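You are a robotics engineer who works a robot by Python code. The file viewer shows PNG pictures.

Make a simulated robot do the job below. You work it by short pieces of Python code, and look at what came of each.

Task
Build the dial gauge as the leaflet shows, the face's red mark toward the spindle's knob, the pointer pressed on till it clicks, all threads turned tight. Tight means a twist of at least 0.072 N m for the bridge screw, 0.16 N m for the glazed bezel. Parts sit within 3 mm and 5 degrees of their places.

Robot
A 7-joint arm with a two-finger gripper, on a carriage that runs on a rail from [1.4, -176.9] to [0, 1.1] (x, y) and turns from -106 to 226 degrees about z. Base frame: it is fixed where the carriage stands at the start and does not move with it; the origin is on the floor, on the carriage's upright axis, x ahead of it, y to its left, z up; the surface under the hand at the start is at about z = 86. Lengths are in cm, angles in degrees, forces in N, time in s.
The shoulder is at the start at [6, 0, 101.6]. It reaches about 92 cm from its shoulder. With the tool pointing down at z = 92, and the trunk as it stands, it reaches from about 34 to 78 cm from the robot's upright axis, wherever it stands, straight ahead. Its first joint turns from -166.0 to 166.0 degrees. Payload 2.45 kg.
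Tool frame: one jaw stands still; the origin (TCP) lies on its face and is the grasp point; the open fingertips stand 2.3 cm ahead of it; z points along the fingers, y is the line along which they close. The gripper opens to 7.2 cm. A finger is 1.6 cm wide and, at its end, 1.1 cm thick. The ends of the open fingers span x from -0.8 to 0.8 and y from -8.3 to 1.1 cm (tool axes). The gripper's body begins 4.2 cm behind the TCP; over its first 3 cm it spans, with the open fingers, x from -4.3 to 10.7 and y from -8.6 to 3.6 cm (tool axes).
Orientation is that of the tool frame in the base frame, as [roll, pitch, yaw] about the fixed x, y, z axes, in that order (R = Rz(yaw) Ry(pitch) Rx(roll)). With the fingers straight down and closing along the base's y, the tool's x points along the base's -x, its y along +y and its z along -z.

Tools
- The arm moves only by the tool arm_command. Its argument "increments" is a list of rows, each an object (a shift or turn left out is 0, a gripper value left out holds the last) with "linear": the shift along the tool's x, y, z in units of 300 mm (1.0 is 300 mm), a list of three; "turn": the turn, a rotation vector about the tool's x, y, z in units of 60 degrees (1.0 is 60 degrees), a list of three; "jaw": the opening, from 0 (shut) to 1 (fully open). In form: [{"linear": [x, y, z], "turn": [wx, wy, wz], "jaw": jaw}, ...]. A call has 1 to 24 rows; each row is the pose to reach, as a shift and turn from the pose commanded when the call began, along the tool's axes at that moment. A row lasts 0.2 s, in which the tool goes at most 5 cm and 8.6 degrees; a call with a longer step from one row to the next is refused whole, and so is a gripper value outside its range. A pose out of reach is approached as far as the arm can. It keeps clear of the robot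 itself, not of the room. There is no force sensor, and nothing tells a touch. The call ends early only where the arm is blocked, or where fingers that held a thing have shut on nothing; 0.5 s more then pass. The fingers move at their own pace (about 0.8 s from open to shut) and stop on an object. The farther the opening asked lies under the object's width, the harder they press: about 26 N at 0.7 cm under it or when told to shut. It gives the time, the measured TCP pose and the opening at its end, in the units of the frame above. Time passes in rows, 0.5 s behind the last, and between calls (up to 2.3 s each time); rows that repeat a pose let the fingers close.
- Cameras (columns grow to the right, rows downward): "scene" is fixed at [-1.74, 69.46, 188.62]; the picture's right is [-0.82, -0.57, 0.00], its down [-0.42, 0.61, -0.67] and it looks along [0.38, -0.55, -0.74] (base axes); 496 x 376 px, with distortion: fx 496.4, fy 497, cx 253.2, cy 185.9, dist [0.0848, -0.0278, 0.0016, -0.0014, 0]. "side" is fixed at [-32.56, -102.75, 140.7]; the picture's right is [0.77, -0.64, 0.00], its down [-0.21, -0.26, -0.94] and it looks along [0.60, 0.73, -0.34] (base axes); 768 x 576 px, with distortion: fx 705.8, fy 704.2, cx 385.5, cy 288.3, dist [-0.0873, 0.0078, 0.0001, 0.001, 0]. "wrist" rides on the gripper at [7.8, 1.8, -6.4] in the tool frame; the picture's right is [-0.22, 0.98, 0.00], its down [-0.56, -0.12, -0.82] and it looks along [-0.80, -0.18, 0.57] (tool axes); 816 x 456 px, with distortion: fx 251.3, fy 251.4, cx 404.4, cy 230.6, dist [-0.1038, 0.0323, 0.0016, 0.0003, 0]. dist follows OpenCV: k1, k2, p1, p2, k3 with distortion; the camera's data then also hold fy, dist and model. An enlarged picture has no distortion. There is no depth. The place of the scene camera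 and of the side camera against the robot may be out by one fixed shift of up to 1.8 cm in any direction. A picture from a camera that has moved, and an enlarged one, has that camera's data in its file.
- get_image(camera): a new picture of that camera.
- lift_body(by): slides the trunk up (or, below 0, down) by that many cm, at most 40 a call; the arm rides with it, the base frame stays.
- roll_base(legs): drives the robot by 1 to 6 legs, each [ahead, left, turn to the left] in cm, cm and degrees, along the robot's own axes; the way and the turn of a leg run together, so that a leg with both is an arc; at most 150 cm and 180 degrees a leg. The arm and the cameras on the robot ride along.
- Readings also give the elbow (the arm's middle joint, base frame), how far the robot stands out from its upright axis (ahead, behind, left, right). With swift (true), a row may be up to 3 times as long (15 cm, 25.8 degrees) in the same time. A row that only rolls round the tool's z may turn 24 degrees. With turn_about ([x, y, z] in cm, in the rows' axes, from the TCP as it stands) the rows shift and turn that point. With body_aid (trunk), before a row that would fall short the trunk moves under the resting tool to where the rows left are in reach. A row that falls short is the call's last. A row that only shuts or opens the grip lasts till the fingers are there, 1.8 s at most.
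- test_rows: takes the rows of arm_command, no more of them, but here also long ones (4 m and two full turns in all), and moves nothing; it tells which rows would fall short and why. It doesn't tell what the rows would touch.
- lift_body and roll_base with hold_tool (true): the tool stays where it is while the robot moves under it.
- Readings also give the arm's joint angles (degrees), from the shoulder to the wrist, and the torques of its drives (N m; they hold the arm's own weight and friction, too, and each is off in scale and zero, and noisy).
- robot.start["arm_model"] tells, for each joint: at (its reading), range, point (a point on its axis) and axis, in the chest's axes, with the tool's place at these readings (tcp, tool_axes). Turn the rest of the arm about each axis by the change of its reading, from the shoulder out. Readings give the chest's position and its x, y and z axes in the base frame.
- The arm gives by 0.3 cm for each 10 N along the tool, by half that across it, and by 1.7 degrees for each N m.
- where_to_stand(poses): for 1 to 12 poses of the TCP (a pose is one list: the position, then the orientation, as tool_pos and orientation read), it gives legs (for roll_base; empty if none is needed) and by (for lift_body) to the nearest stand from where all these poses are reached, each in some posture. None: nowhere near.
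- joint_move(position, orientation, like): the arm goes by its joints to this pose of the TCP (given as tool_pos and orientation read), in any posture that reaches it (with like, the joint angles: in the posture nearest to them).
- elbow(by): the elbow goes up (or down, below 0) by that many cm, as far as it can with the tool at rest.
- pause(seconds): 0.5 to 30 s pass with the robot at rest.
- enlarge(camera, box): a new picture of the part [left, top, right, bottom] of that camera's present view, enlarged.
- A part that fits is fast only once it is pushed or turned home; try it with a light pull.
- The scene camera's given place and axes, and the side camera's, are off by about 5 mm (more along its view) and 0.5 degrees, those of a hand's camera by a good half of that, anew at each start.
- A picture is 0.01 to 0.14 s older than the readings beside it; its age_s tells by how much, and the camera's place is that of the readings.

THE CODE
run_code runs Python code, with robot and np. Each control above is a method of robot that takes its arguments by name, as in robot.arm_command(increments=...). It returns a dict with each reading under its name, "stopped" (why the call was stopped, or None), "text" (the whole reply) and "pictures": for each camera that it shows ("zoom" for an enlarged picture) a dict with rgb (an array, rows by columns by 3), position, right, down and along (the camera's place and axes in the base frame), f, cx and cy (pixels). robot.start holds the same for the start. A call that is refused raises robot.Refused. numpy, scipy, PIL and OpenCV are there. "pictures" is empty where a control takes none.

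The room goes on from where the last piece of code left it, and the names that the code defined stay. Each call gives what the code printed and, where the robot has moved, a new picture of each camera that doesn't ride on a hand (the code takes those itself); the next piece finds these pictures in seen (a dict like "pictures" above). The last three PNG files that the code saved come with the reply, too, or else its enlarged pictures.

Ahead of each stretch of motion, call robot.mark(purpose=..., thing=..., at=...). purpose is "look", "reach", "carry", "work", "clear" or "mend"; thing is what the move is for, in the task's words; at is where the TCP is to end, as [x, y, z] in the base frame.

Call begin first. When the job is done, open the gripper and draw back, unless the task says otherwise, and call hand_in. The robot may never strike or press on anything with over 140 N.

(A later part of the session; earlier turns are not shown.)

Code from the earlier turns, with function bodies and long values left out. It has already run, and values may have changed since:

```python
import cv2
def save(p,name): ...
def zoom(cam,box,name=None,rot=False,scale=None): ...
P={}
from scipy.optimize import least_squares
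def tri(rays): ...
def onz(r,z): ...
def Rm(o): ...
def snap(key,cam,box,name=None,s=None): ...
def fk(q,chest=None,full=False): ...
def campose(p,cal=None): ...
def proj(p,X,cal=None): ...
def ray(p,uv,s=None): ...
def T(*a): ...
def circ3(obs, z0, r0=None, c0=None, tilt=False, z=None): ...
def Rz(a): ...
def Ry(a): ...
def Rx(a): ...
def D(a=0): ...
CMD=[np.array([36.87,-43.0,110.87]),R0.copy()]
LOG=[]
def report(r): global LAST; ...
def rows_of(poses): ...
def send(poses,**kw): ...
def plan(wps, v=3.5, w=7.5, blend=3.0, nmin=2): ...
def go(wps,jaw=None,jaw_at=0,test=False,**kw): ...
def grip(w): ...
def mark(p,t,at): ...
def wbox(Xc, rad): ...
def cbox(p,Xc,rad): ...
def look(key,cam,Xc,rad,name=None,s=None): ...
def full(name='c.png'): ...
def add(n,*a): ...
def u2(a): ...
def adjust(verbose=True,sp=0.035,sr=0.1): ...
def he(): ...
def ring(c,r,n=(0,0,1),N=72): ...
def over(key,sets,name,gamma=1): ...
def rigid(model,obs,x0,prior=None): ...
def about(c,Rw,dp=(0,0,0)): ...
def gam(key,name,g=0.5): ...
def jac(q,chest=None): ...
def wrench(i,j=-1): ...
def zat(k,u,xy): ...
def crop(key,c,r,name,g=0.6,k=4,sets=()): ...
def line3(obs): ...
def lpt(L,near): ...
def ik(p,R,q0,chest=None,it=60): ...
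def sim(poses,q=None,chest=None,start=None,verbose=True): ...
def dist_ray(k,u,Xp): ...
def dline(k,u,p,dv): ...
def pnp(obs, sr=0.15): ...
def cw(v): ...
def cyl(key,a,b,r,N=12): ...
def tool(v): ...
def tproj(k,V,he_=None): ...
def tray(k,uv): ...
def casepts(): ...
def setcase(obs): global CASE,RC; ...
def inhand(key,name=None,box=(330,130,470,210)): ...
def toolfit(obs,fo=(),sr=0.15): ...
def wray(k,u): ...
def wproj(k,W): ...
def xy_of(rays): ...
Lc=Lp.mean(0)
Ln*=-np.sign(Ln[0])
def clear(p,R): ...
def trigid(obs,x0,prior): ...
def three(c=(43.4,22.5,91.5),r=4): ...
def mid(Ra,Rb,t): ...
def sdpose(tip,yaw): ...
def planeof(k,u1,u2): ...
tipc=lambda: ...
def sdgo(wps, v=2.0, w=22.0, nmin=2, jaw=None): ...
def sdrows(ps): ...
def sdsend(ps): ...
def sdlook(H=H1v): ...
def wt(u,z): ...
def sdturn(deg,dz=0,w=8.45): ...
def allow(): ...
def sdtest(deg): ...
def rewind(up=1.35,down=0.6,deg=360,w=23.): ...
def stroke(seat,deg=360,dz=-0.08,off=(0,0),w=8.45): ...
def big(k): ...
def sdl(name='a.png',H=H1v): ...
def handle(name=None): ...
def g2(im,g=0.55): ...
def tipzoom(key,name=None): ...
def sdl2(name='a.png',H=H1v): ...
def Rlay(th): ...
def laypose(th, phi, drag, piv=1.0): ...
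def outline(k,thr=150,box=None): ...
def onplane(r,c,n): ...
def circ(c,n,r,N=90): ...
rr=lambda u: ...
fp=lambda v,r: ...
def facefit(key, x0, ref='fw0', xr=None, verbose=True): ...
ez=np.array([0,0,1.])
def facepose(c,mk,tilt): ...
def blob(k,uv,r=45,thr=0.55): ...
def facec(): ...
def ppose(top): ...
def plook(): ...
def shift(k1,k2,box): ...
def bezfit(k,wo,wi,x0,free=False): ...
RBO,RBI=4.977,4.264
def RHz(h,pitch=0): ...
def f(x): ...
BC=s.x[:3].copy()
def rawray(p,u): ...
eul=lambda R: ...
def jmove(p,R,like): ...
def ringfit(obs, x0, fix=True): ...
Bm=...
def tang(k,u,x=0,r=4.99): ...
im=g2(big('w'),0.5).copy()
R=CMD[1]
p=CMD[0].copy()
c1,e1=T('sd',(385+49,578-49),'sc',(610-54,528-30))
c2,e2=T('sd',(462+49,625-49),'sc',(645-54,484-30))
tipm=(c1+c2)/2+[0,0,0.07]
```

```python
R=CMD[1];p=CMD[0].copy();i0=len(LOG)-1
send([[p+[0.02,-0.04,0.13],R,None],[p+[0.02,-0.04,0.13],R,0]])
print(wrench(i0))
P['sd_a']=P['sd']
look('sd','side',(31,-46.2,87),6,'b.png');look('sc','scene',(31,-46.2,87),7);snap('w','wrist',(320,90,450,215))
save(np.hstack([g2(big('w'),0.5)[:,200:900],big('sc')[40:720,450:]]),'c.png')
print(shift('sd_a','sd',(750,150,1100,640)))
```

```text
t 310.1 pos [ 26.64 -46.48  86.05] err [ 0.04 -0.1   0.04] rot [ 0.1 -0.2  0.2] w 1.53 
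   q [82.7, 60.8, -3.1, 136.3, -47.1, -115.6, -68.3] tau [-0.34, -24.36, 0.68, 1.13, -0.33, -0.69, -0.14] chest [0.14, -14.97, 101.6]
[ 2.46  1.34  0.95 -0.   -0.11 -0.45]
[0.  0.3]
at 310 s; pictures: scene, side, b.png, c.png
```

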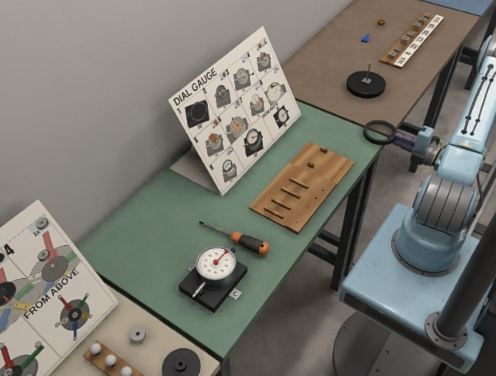

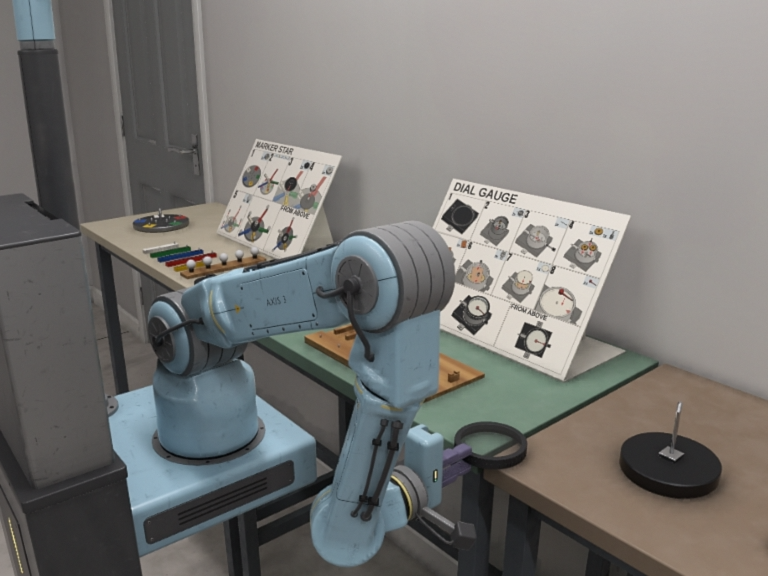

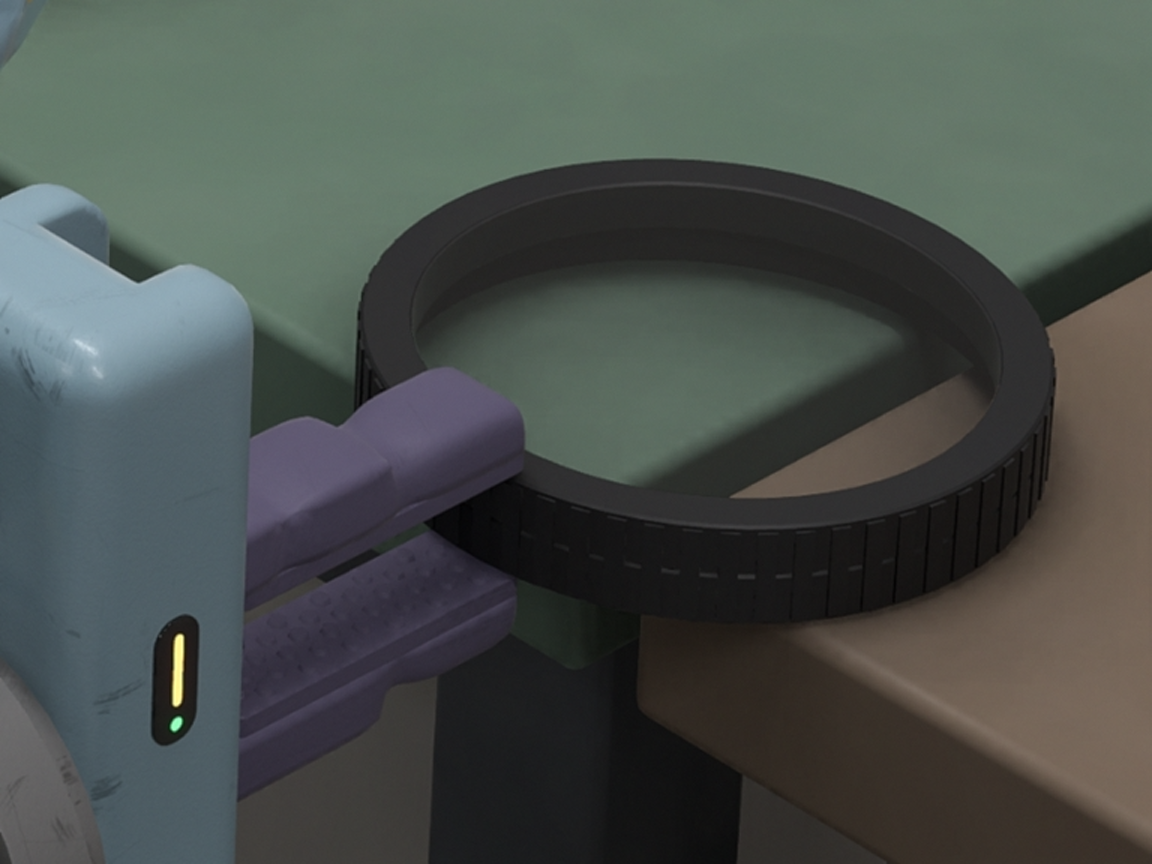

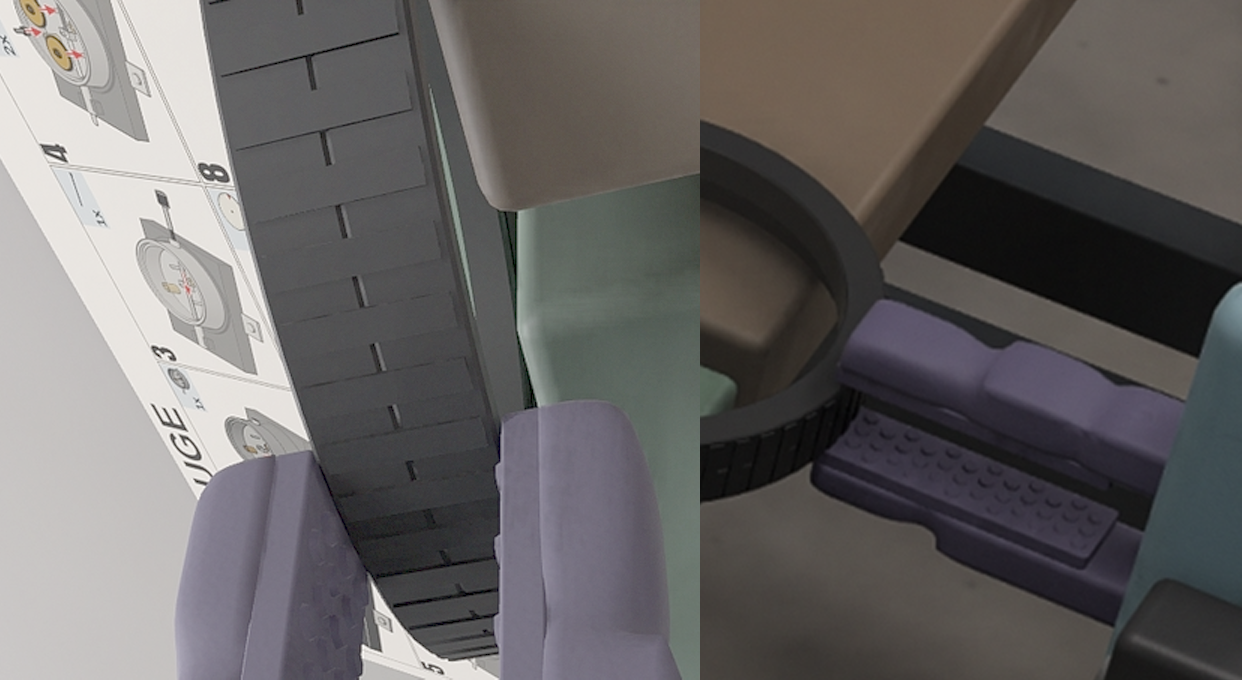

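```python
BT=np.array([0.0,-1.565,2.3+4.62])   # centre of the bezel's top, in the tool frame
P['bw0']=P['w']
mark('carry','glazed bezel',[36.45,22.5,91.7])
go([(CMD[0]+[0.3,0,0.8],CMD[1])],v=1.0)
snap('w','wrist',(320,90,450,215));print(shift('bw0','w',(470,100,610,330)),shift('bw0','w',(580,380,690,600)))
look('sd','side',(31,-46.2,87),6,'b.png');look('csc','scene',(43.45,22.5,91),7)
carry=[([28,-46,92],RHz(0)),([36,-44,100],RHz(-3)),([47,-36,107],RHz(-6)),([53.5,-21,112],RHz(-2)),([53.5,-9,112],RHz(2)),([48,7,106],RHz(6)),([38.5,20,97.5],RHz(0)),([36.1,22.5,95.5],RHz(0)),([36.1,22.5,93.4],RHz(0))]
sim(carry);go(carry,test=True)
rim=np.vstack([circ(BT+[0,h,0],np.array([1e-3,1,0]),5.0,24) for h in (0,1.6)]);print(rim[:3])
for p,R,_ in plan(carry): print(p.round(1),((p+rim@R.T-Lc)@Ln).min().round(1),end=' | ')
```

```text
t 311.1 pos [ 26.9  -46.55  86.77] err [ 0.   -0.17 -0.04] rot [0.1 0.2 0.1] w 1.53 
   q [82.4, 59.4, -2.9, 137.0, -47.0, -115.1, -67.8] tau [0.41, -24.66, 1.64, 1.06, -0.47, -0.95, -0.08] chest [0.15, -14.97, 101.6]
[ 0.4 -0.1] [ 0.5 -0.2]
[ 28 -46  92] [  82.   50.   -2.  141.  -46. -113.  -64.] elbow [ 11. -48. 125.] wrist [ 10. -46.  92.] 
[ 36 -44 100] [  74.   36.    8.  145.  -32. -104.  -59.] elbow [ 14. -41. 132.] wrist [ 18. -43. 100.] 
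[ 47 -36 107] [ 57.  23.  19. 145.  -7. -90. -63.] elbow [ 18. -30. 137.] wrist [ 29. -34. 107.] 
[ 53.5 -21.  112. ] [ 37.  15.  30. 143.  16. -77. -73.] elbow [ 18. -22. 140.] wrist [ 35. -20. 112.] 
[ 53.5  -9.  112. ] [ 22.  16.  37. 143.  36. -81. -81.] elbow [ 20. -18. 140.] wrist [ 35. -10. 112.] 
[ 48   7 106] [  -5.   31.   42.  143.   71. -112.  -77.] elbow [ 29. -10. 135.] wrist [ 30.   5. 106.] 
[38.5 20.  97.5] [ -43.   47.   31.  131.  113. -136.  -54.] elbow [ 28.   8. 127.] wrist [20. 20. 97.] 
[36.1 22.5 95.5] [ -50.   50.   29.  128.  118. -138.  -52.] elbow [ 26.  12. 125.] wrist [18. 22. 95.] 
[36.1 22.5 93.4] [ -51.   53.   26.  127.  118. -138.  -49.] elbow [ 26.  13. 123.] wrist [18. 22. 93.] 
32 every row is in reach
[[ 0.    -1.565 11.92 ]
 [ 1.294 -1.566 11.75 ]
 [ 2.5   -1.567 11.25 ]]
[ 27.2 -46.3  88.1] 17.3 | [ 27.8 -46.1  90.8] 18.1 | [ 29.6 -45.6  93.5] 18.0 | [ 31.9 -45.   95.9] 17.1 | [ 34.3 -44.4  98.3] 16.2 | [ 36.7 -43.4 100.4] 15.2 | [ 39.2 -41.7 102. ] 13.9 | [ 41.7 -39.9 103.6] 12.5 | [ 44.1 -38.1 105.2] 11.2 | [ 46.4 -36.1 106.7] 9.9 | [ 48.1 -33.5 107.8] 9.1 | [ 49.4 -30.5 108.8] 8.4 | [ 50.7 -27.5 109.8] 7.8 | [ 52.  -24.5 110.8] 7.1 | [ 53.1 -21.4 111.7] 6.5 | [ 53.5 -18.1 112. ] 6.3 | [ 53.5 -14.7 112. ] 6.3 | [ 53.5 -11.3 112. ] 6.3 | [ 53.1  -8.  111.5] 6.4 | [ 52.1  -4.9 110.5] 6.7 | [ 51.   -1.9 109.3] 7.0 | [ 50.    1.2 108.2] 7.3 | [ 48.9   4.2 107. ] 7.6 | [ 47.7   7.1 105.8] 8.1 | [ 46.    9.7 104.2] 8.7 | [ 44.3  12.1 102.6] 9.4 | [ 42.5  14.6 101. ] 10.1 | [40.7 17.  99.4] 10.8 | [38.9 19.4 97.8] 11.6 | [36.9 21.7 96.2] 12.4 | [36.1 22.5 94.5] 12.3 | [36.1 22.5 93.4] 11.7 |
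at 311 s; pictures: scene, side, b.png
```

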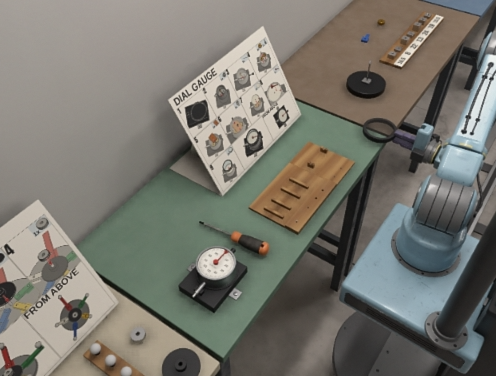

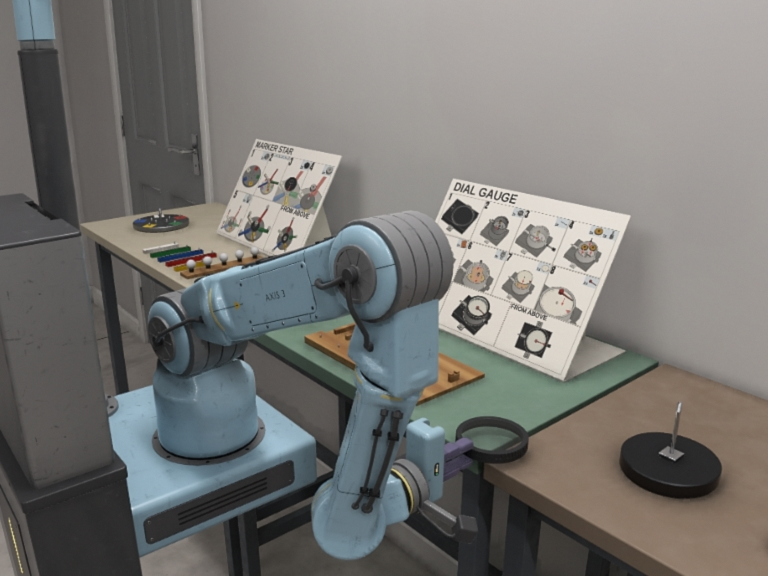

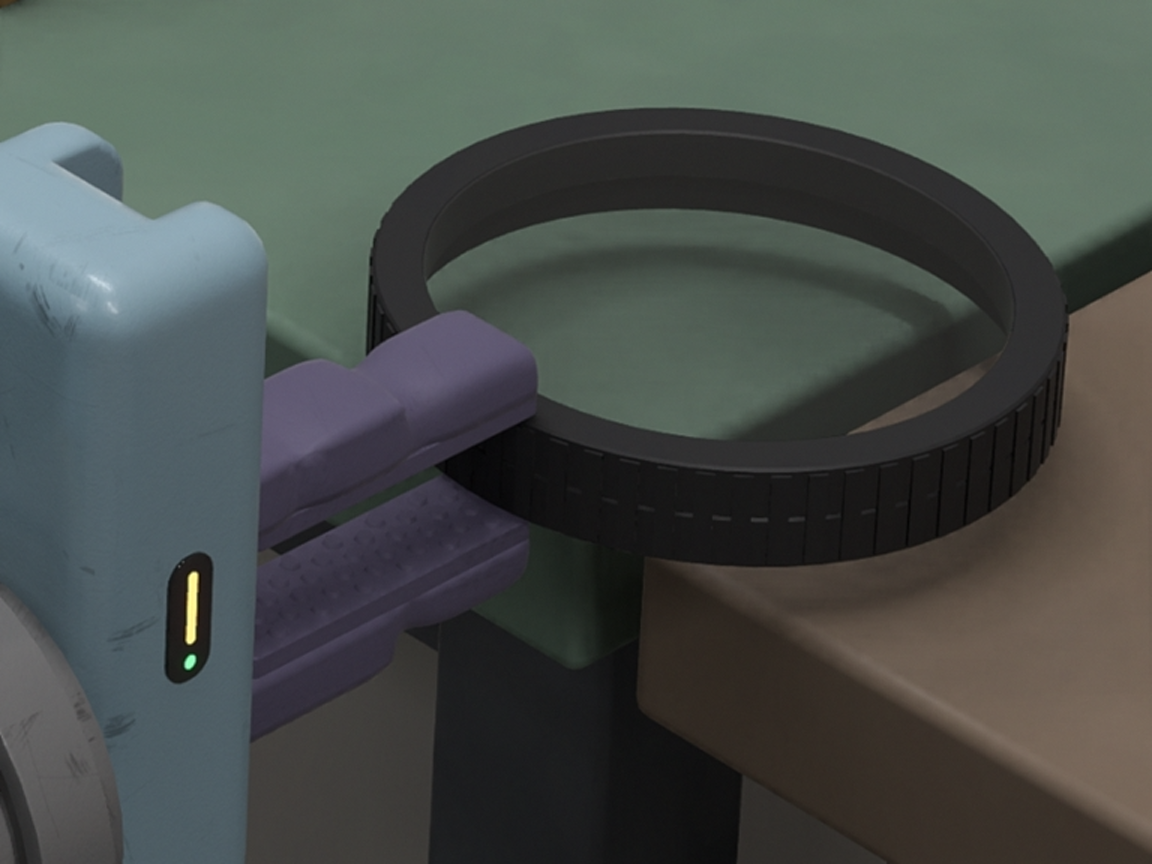

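```python
carry[-2]=([36.3,22.4,95.5],RHz(0));carry[-1]=([36.35,22.45,93.1],RHz(0))
for v in (4.4,4.6,4.8,4.95):
    n=len(plan(carry,v=v))
    if n<=24: break
print(v,n)
go(carry,v=v)
snap('w','wrist',(320,90,450,215));print(shift('bw0','w',(470,100,610,330)),shift('bw0','w',(580,380,690,600)))
snap('w2','wrist',(300,20,500,215),'a.png')
look('sd','side',(42.8,22.5,92.5),5,'b.png');look('sc','scene',(42.8,22.5,92.5),6.5,'c.png')
```

```text
4.8 24
t 316.4 pos [36.27 22.4  93.02] err [-0.08 -0.05 -0.08] rot [0.  0.1 0. ] w 1.53 
   q [-51.5, 53.5, 26.1, 126.8, 117.8, -138.1, -48.3] tau [-0.5, -24.91, 2.8, -2.28, -0.28, -0.75, -0.16] chest [0.06, -15.06, 101.71]
[ 0.3 -1.8] [-0.  -1.3]
at 316 s; pictures: scene, side, a.png, b.png, c.png
```

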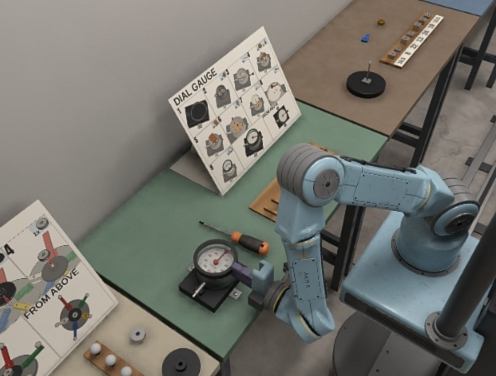

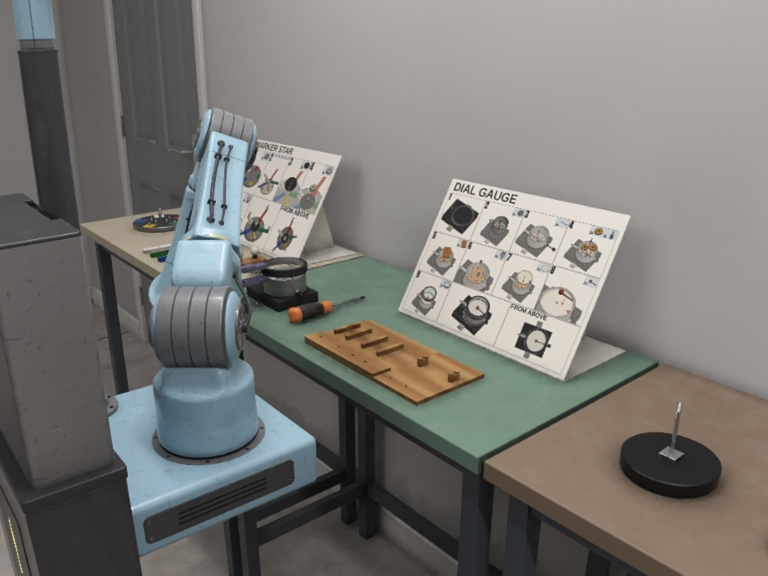

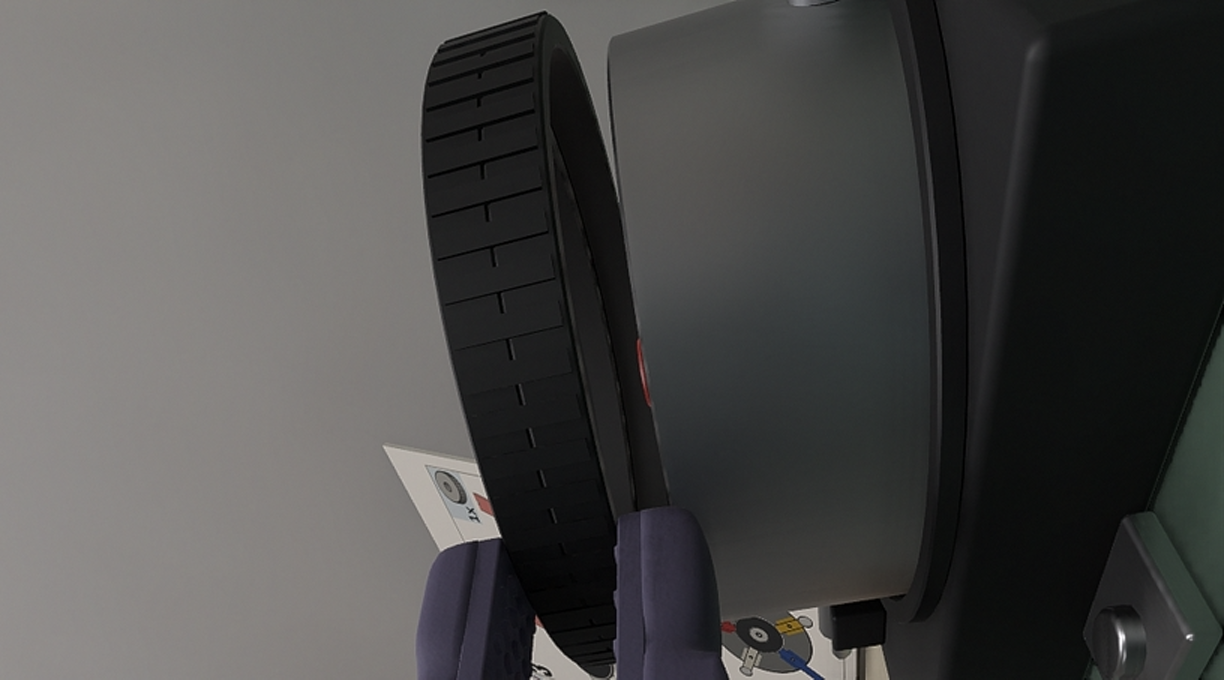

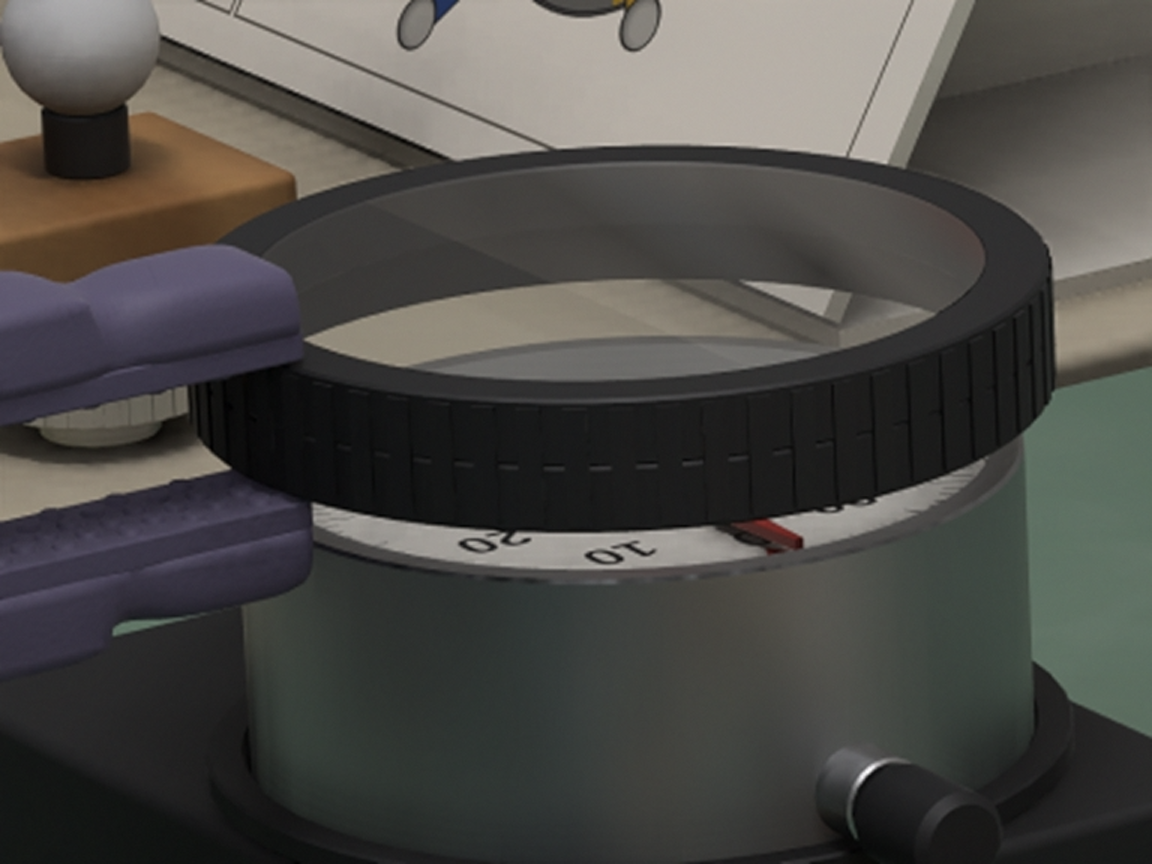

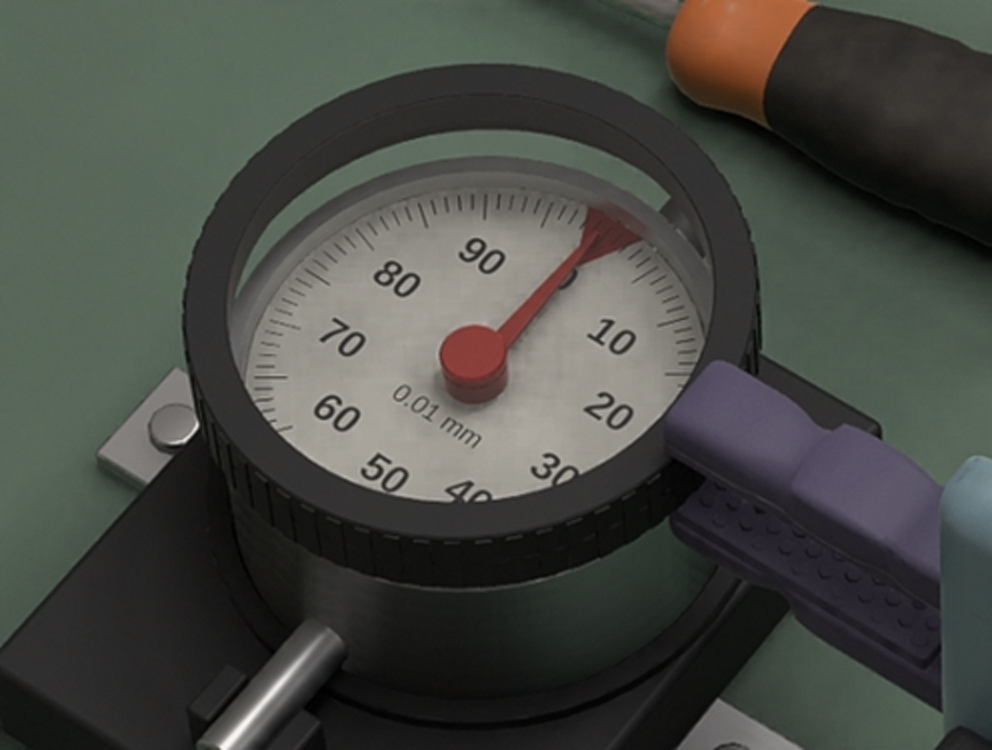

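```python
Bm=ringfit([('sd',[(265,256),(370,201),(500,172),(650,161),(800,170),(930,204),(984,260),(935,313),(800,358),(600,380),(430,372),(320,346)],RBI,0),
 ('sd',[(650,145),(450,162),(850,157),(1000,208),(300,203),(600,403),(400,394),(850,374)],RBO,0),
 ('sc',[(227,310),(262,200),(350,124),(480,93),(600,115),(680,190),(714,300),(660,425),(570,484),(460,502),(350,478),(262,405)],RBI,0),
 ('sc',[(490,63),(340,95),(640,100),(720,180),(240,175)],RBO,0)],[43.3,22.5,94.6])
def cylfit(obs,x0):
    def f(x):
        out=[]
        for k,u,r in obs:
            o,d=ray(k,u);d=d[:2]/np.linalg.norm(d[:2]);v=x-o[:2];out.append(abs(v[0]*d[1]-v[1]*d[0])-r)
        return out
    s=least_squares(f,x0);print('axis',s.x,s.fun.round(2));return s.x
cA=cylfit([('sd',(243,610),4.6),('sd',(1026,520),4.6),('sd',(1032,650),4.6),('csc',(257,360),4.6),('csc',(745,330),4.6)],[43.4,22.5])
bA=cylfit([('sd',(190,400),5.0),('sd',(1055,330),5.0),('sc',(183,320),5.0),('sc',(761,300),5.0)],[43.4,22.5])
print(cA-bA,cA-Bm[:2])
print('wrist: case',tang('w2',(760,613),0,4.6),tang('w2',(690,15),0,-4.6),'bezel',tang('w2',(600,665),0,5.0),tang('w2',(495,27),0,-5.0))
def waxis(k,u1,u2,r):
    A=[];b=[]
    for u,sg in ((u1,1),(u2,-1)):
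        o,d=tray(k,u);o=o[[0,2]];d=d[[0,2]]/np.linalg.norm(d[[0,2]]);n=np.array([d[1],-d[0]]);A.append(n);b.append(o@n+sg*r)
    return np.linalg.solve(A,b)
print(waxis('w2',(760,613),(690,15),4.6),waxis('w2',(600,665),(495,27),5.0))
hub=onz(ray('sc',(474,352)),92.51);tip=onz(ray('sc',(608,222)),91.95);print(hub,tip,np.degrees(np.arctan2(*(tip-hub)[1::-1])))
```

```text
ring [43.336 22.473 94.403] 0.13 0.058
axis [43.394 22.483] [-0.01 -0.01  0.   -0.   -0.  ]
axis [43.335 22.449] [0.03 0.03 0.02 0.02]
[0.059 0.033] [0.058 0.01 ]
wrist: case 4.750374181657605 4.075751616113463 bezel 4.611873604306744 4.293575059818381
[-0.213  7.245] [-0.082  6.982]
[43.419 22.489 92.51 ] [43.409 18.61  91.95 ] -90.14595519908644
at 316 s; pictures: none, as the robot has not moved
```

```python
R=CMD[1];p=CMD[0].copy();i0=len(LOG)-1
P['sd_h']=P['sd'];P['sc_h']=P['sc'];B0=np.r_[bA,94.45]
send([[p+np.array(v),R,None] for v in ([0.02,0.01,-0.25],[0.035,0.02,-0.55])])
def bezlook():
    snap('w','wrist',(320,90,450,215));print('in hand',shift('bw0','w',(470,100,610,330)),shift('bw0','w',(580,380,690,600)))
    snap('w2','wrist',(300,20,500,215));save(g2(big('w2'),0.6),'a.png')
    look('sd','side',(42.8,22.5,92.5),5,'b.png');look('sc','scene',(42.8,22.5,92.5),6.5,'c.png')
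    print(wrench(i0))
bezlook()
```

```text
t 317.1 pos [36.47 22.39 92.49] err [ 0.09 -0.08 -0.06] rot [-0.   0.2  0. ] w 1.53 
   q [-51.7, 54.2, 25.7, 126.4, 117.5, -138.0, -48.1] tau [0.43, -26.8, 3.4, -3.01, -0.29, -0.76, -0.11] chest [0.08, -15.05, 101.71]
in hand [ 0.4 -1.7] [ 0.  -1.4]
[-1.33 -0.88 -5.23 -0.04 -0.95  0.15]
at 317 s; pictures: scene, side, a.png, b.png, c.png
```

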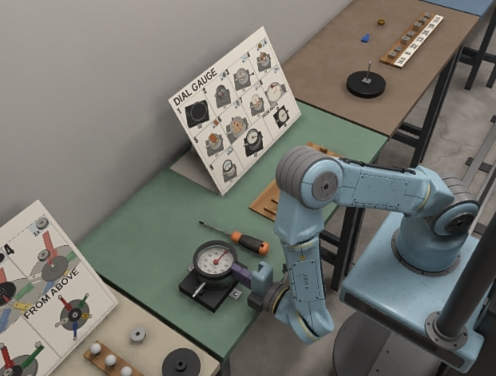

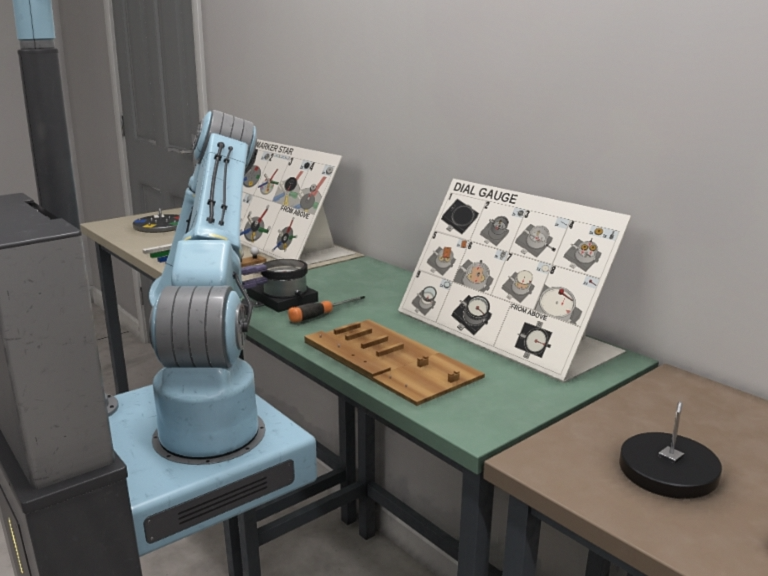

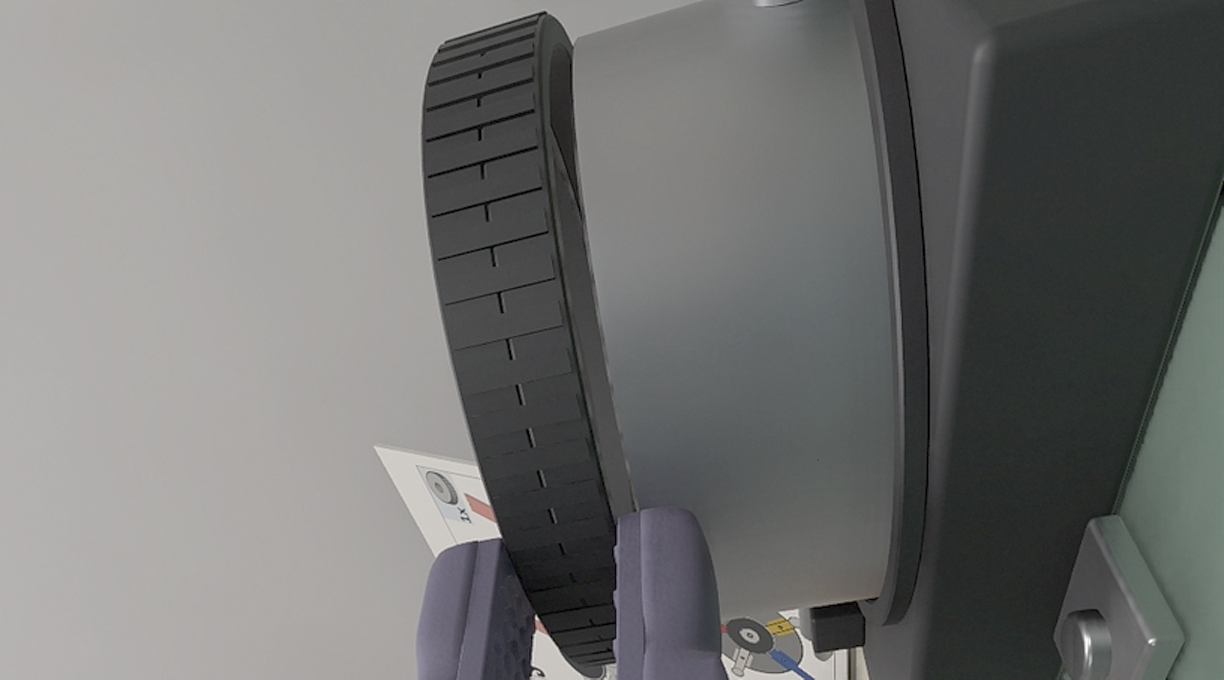

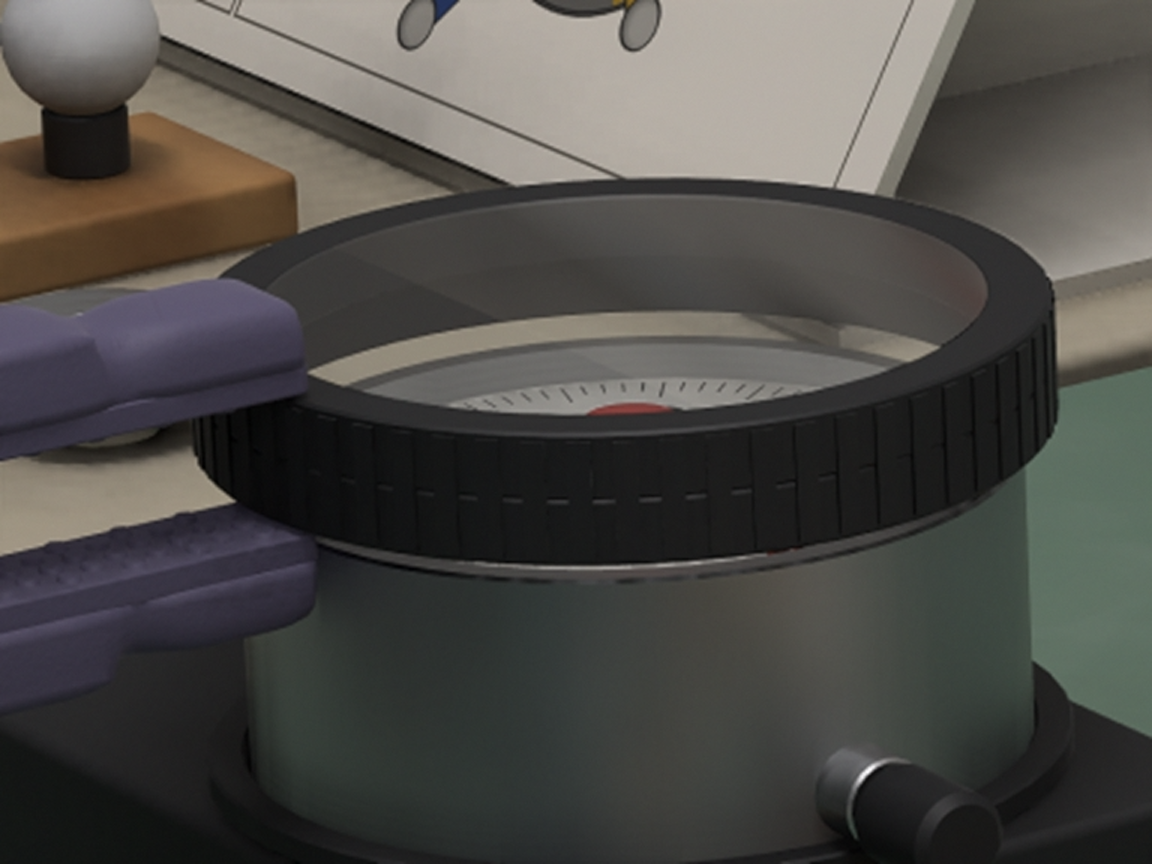

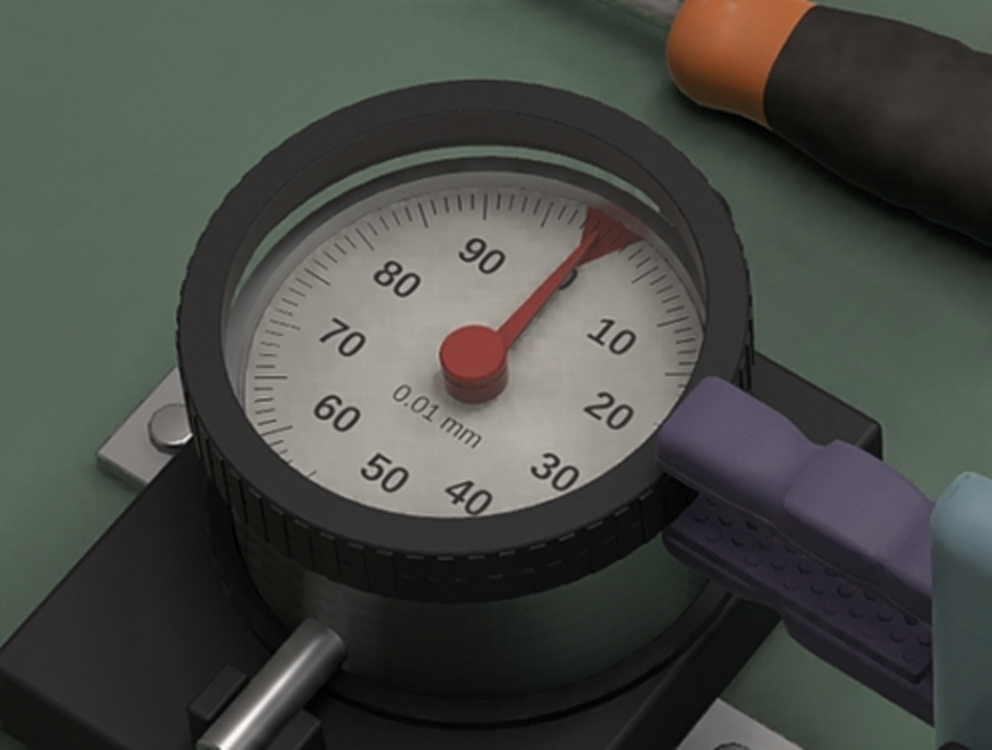

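```python
def edge(k,y,x0,x1,dark_right):
    im=big(k).mean(2)[y-25:y+26,x0:x1];im=cv2.GaussianBlur(im,(0,0),1.0)
    g=np.diff(im,axis=1);i=(np.argmin(g,1) if dark_right else np.argmax(g,1))
    j=np.argmin(i) if dark_right else np.argmax(i)
    return (x0+np.percentile(i,15 if dark_right else 85)+.5,y)
e=[edge('sd',440,180,205,True),edge('sd',350,1045,1075,False),edge('sc',335,165,190,True),edge('sc',315,740,770,False)];print(e)
bA=cylfit([('sd',e[0],5.03),('sd',e[1],5.03),('sc',e[2],5.03),('sc',e[3],5.03)],[43.4,22.5]);print(cA-bA)
print(waxis('w2',(760,613),(650,16),4.6))
```

```text
[(np.float64(193.5), 440), (np.float64(1056.0), 350), (np.float64(175.5), 335), (np.float64(753.5), 315)]
axis [43.427 22.582] [0. 0. 0. 0.]
[-0.033 -0.099]
[-0.067  7.112]
at 317 s; pictures: none, as the robot has not moved
```

```python
R=CMD[1];p=CMD[0].copy()
send([[p+np.array(v),R,None] for v in ([-0.035,-0.085,-0.08],[-0.035,-0.085,-0.2],[-0.035,-0.085,-0.35],[-0.035,-0.085,-0.5])])
bezlook()
e=[edge('sd',475,180,210,True),edge('sd',390,1045,1075,False),edge('sc',345,165,195,True),edge('sc',325,740,770,False)];print(e)
bA=cylfit([('sd',e[0],5.03),('sd',e[1],5.03),('sc',e[2],5.03),('sc',e[3],5.03)],[43.4,22.5]);print(cA-bA)
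```

```text
t 318.1 pos [36.47 22.43 92.15] err [0.12 0.05 0.1 ] rot [-0.1  0.1 -0. ] w 1.53 
   q [-52.1, 54.8, 25.1, 126.2, 117.4, -137.9, -47.6] tau [-0.55, -26.31, 2.85, -3.5, -0.06, -0.77, -0.08] chest [0.07, -15.04, 101.71]
in hand [ 0.3 -1.8] [ 0.1 -1.6]
[-0.13 -2.62 -2.24 -0.08  0.    0.81]
[(np.float64(194.5), 475), (np.float64(1058.5), 390), (np.float64(177.5), 345), (np.float64(753.5), 325)]
axis [43.429 22.581] [ 0.01  0.01 -0.   -0.  ]
[-0.035 -0.099]
at 318 s; pictures: scene, side, a.png, b.png, c.png
```

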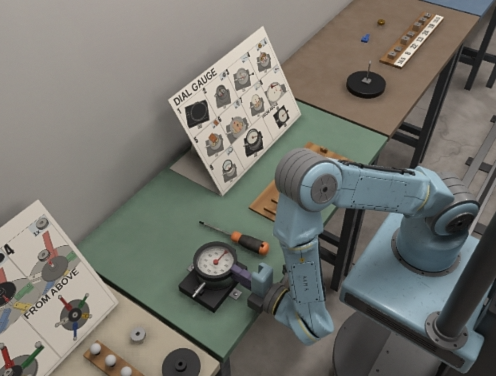

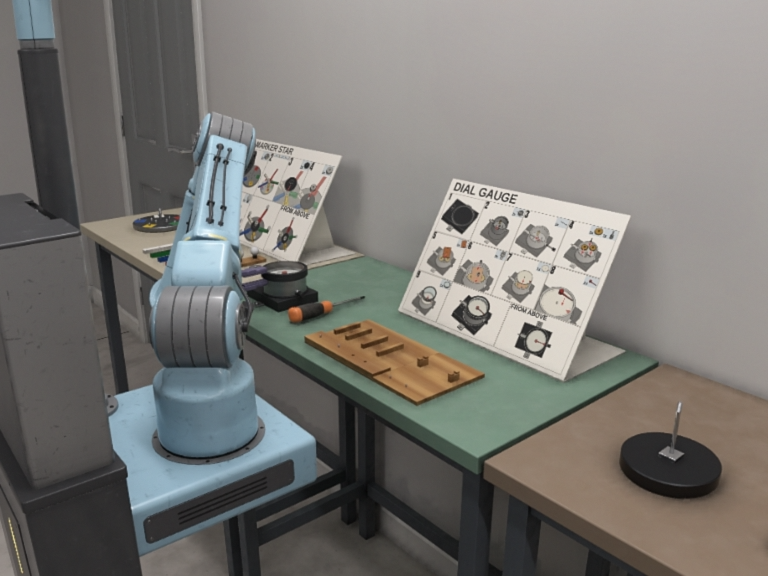

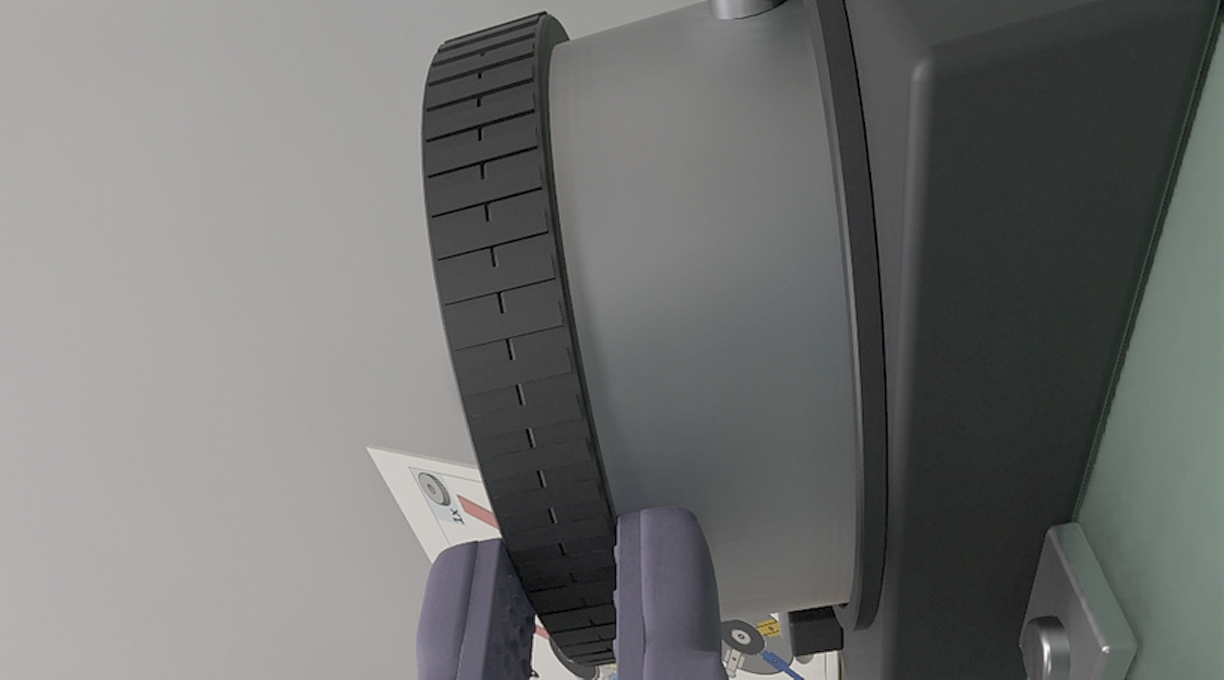

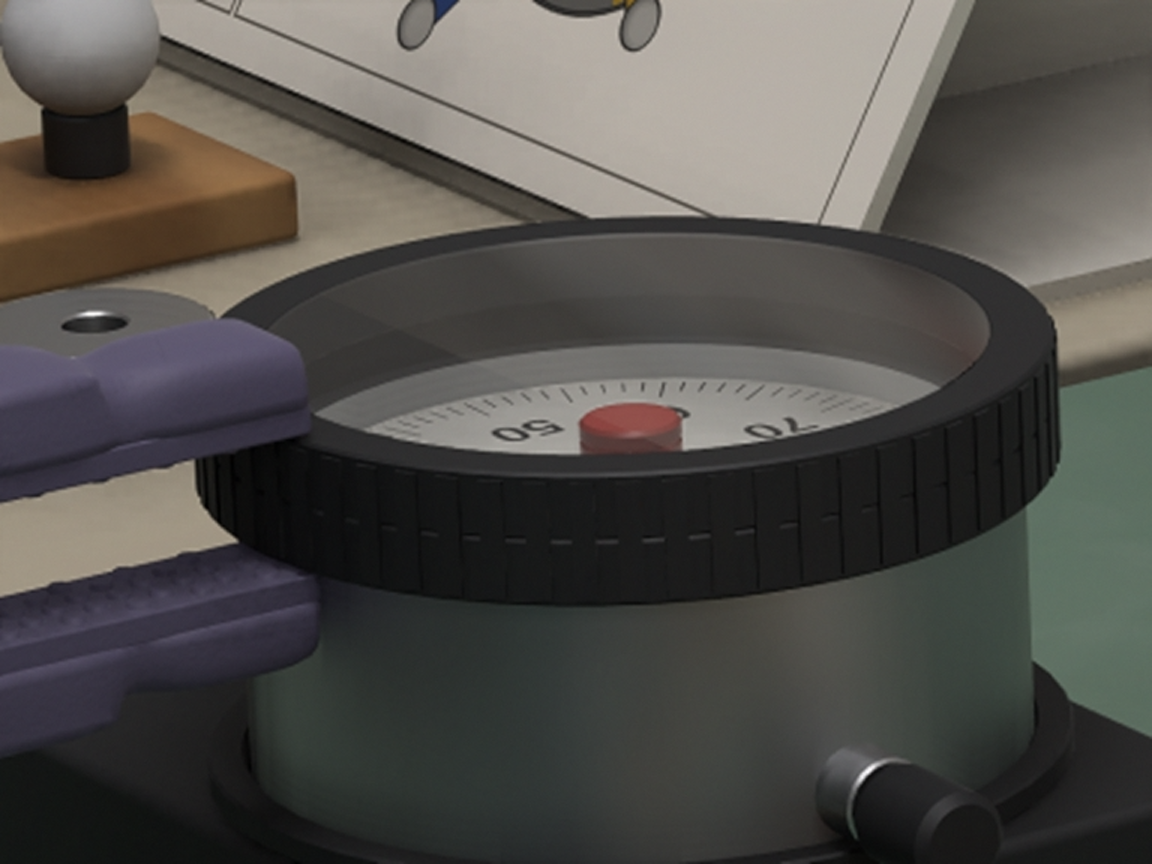

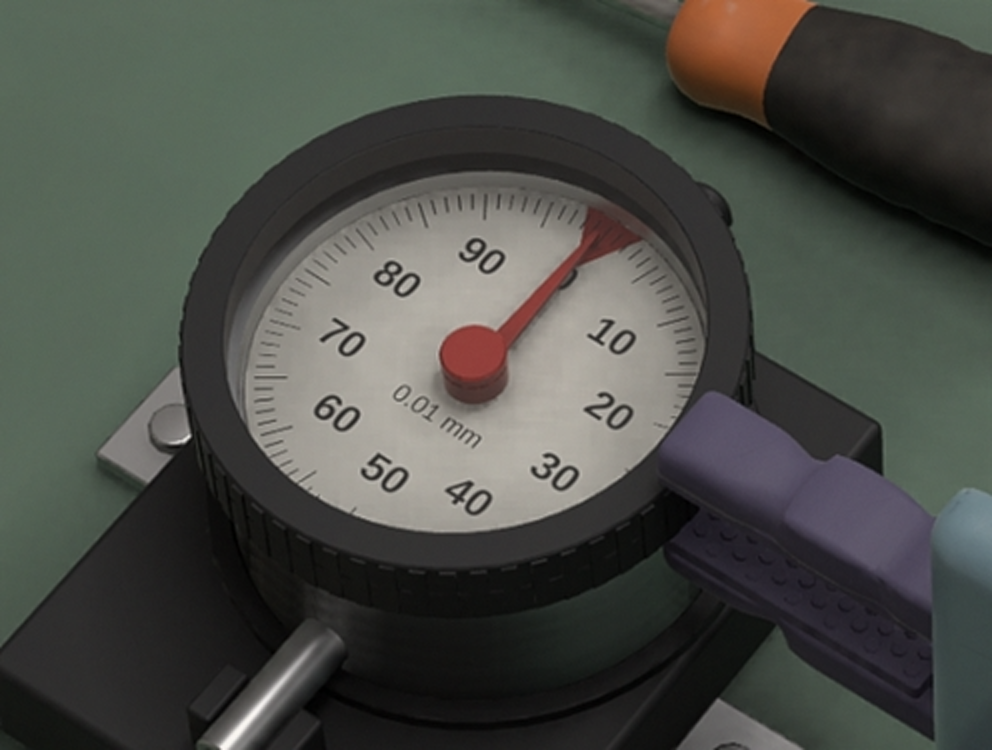

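```python
R=CMD[1];p=CMD[0].copy();P['sd_p']=P['sd'];i0=len(LOG)-1
send([[p+np.array(v),R,None] for v in ([-0.025,-0.07,-0.1],[-0.025,-0.07,-0.22],[-0.025,-0.07,-0.35])])
bezlook()
print('far',shift('sd_p','sd',(900,230,1100,400)),'near',shift('sd_p','sd',(100,330,330,480)))
e=[edge('sd',490,180,210,True),edge('sd',410,1045,1075,False),edge('sc',350,165,195,True),edge('sc',330,740,770,False)];print(e)
bA=cylfit([('sd',e[0],5.03),('sd',e[1],5.03),('sc',e[2],5.03),('sc',e[3],5.03)],[43.4,22.5]);print(cA-bA)
```

```text
t 318.9 pos [36.31 22.35 91.82] err [-0.02  0.04  0.12] rot [-0.1 -0.1  0. ] w 1.53 
   q [-52.6, 55.2, 24.5, 126.1, 117.6, -137.9, -46.9] tau [-0.38, -24.59, 2.88, -3.29, -0.43, -0.44, -0.12] chest [0.06, -15.06, 101.72]
in hand [ 0.4 -1.9] [ 0.4 -1.7]
[-2.45 -0.8   3.4   0.04 -0.48 -0.44]
far [-4.1 17.8] near [-2.  26.2]
[(np.float64(190.0), 490), (np.float64(1058.0), 410), (np.float64(185.5), 350), (np.float64(759.5), 330)]
axis [43.343 22.509] [ 0.04  0.03 -0.01 -0.02]
[ 0.052 -0.026]
at 319 s; pictures: scene, side, a.png, b.png, c.png
```

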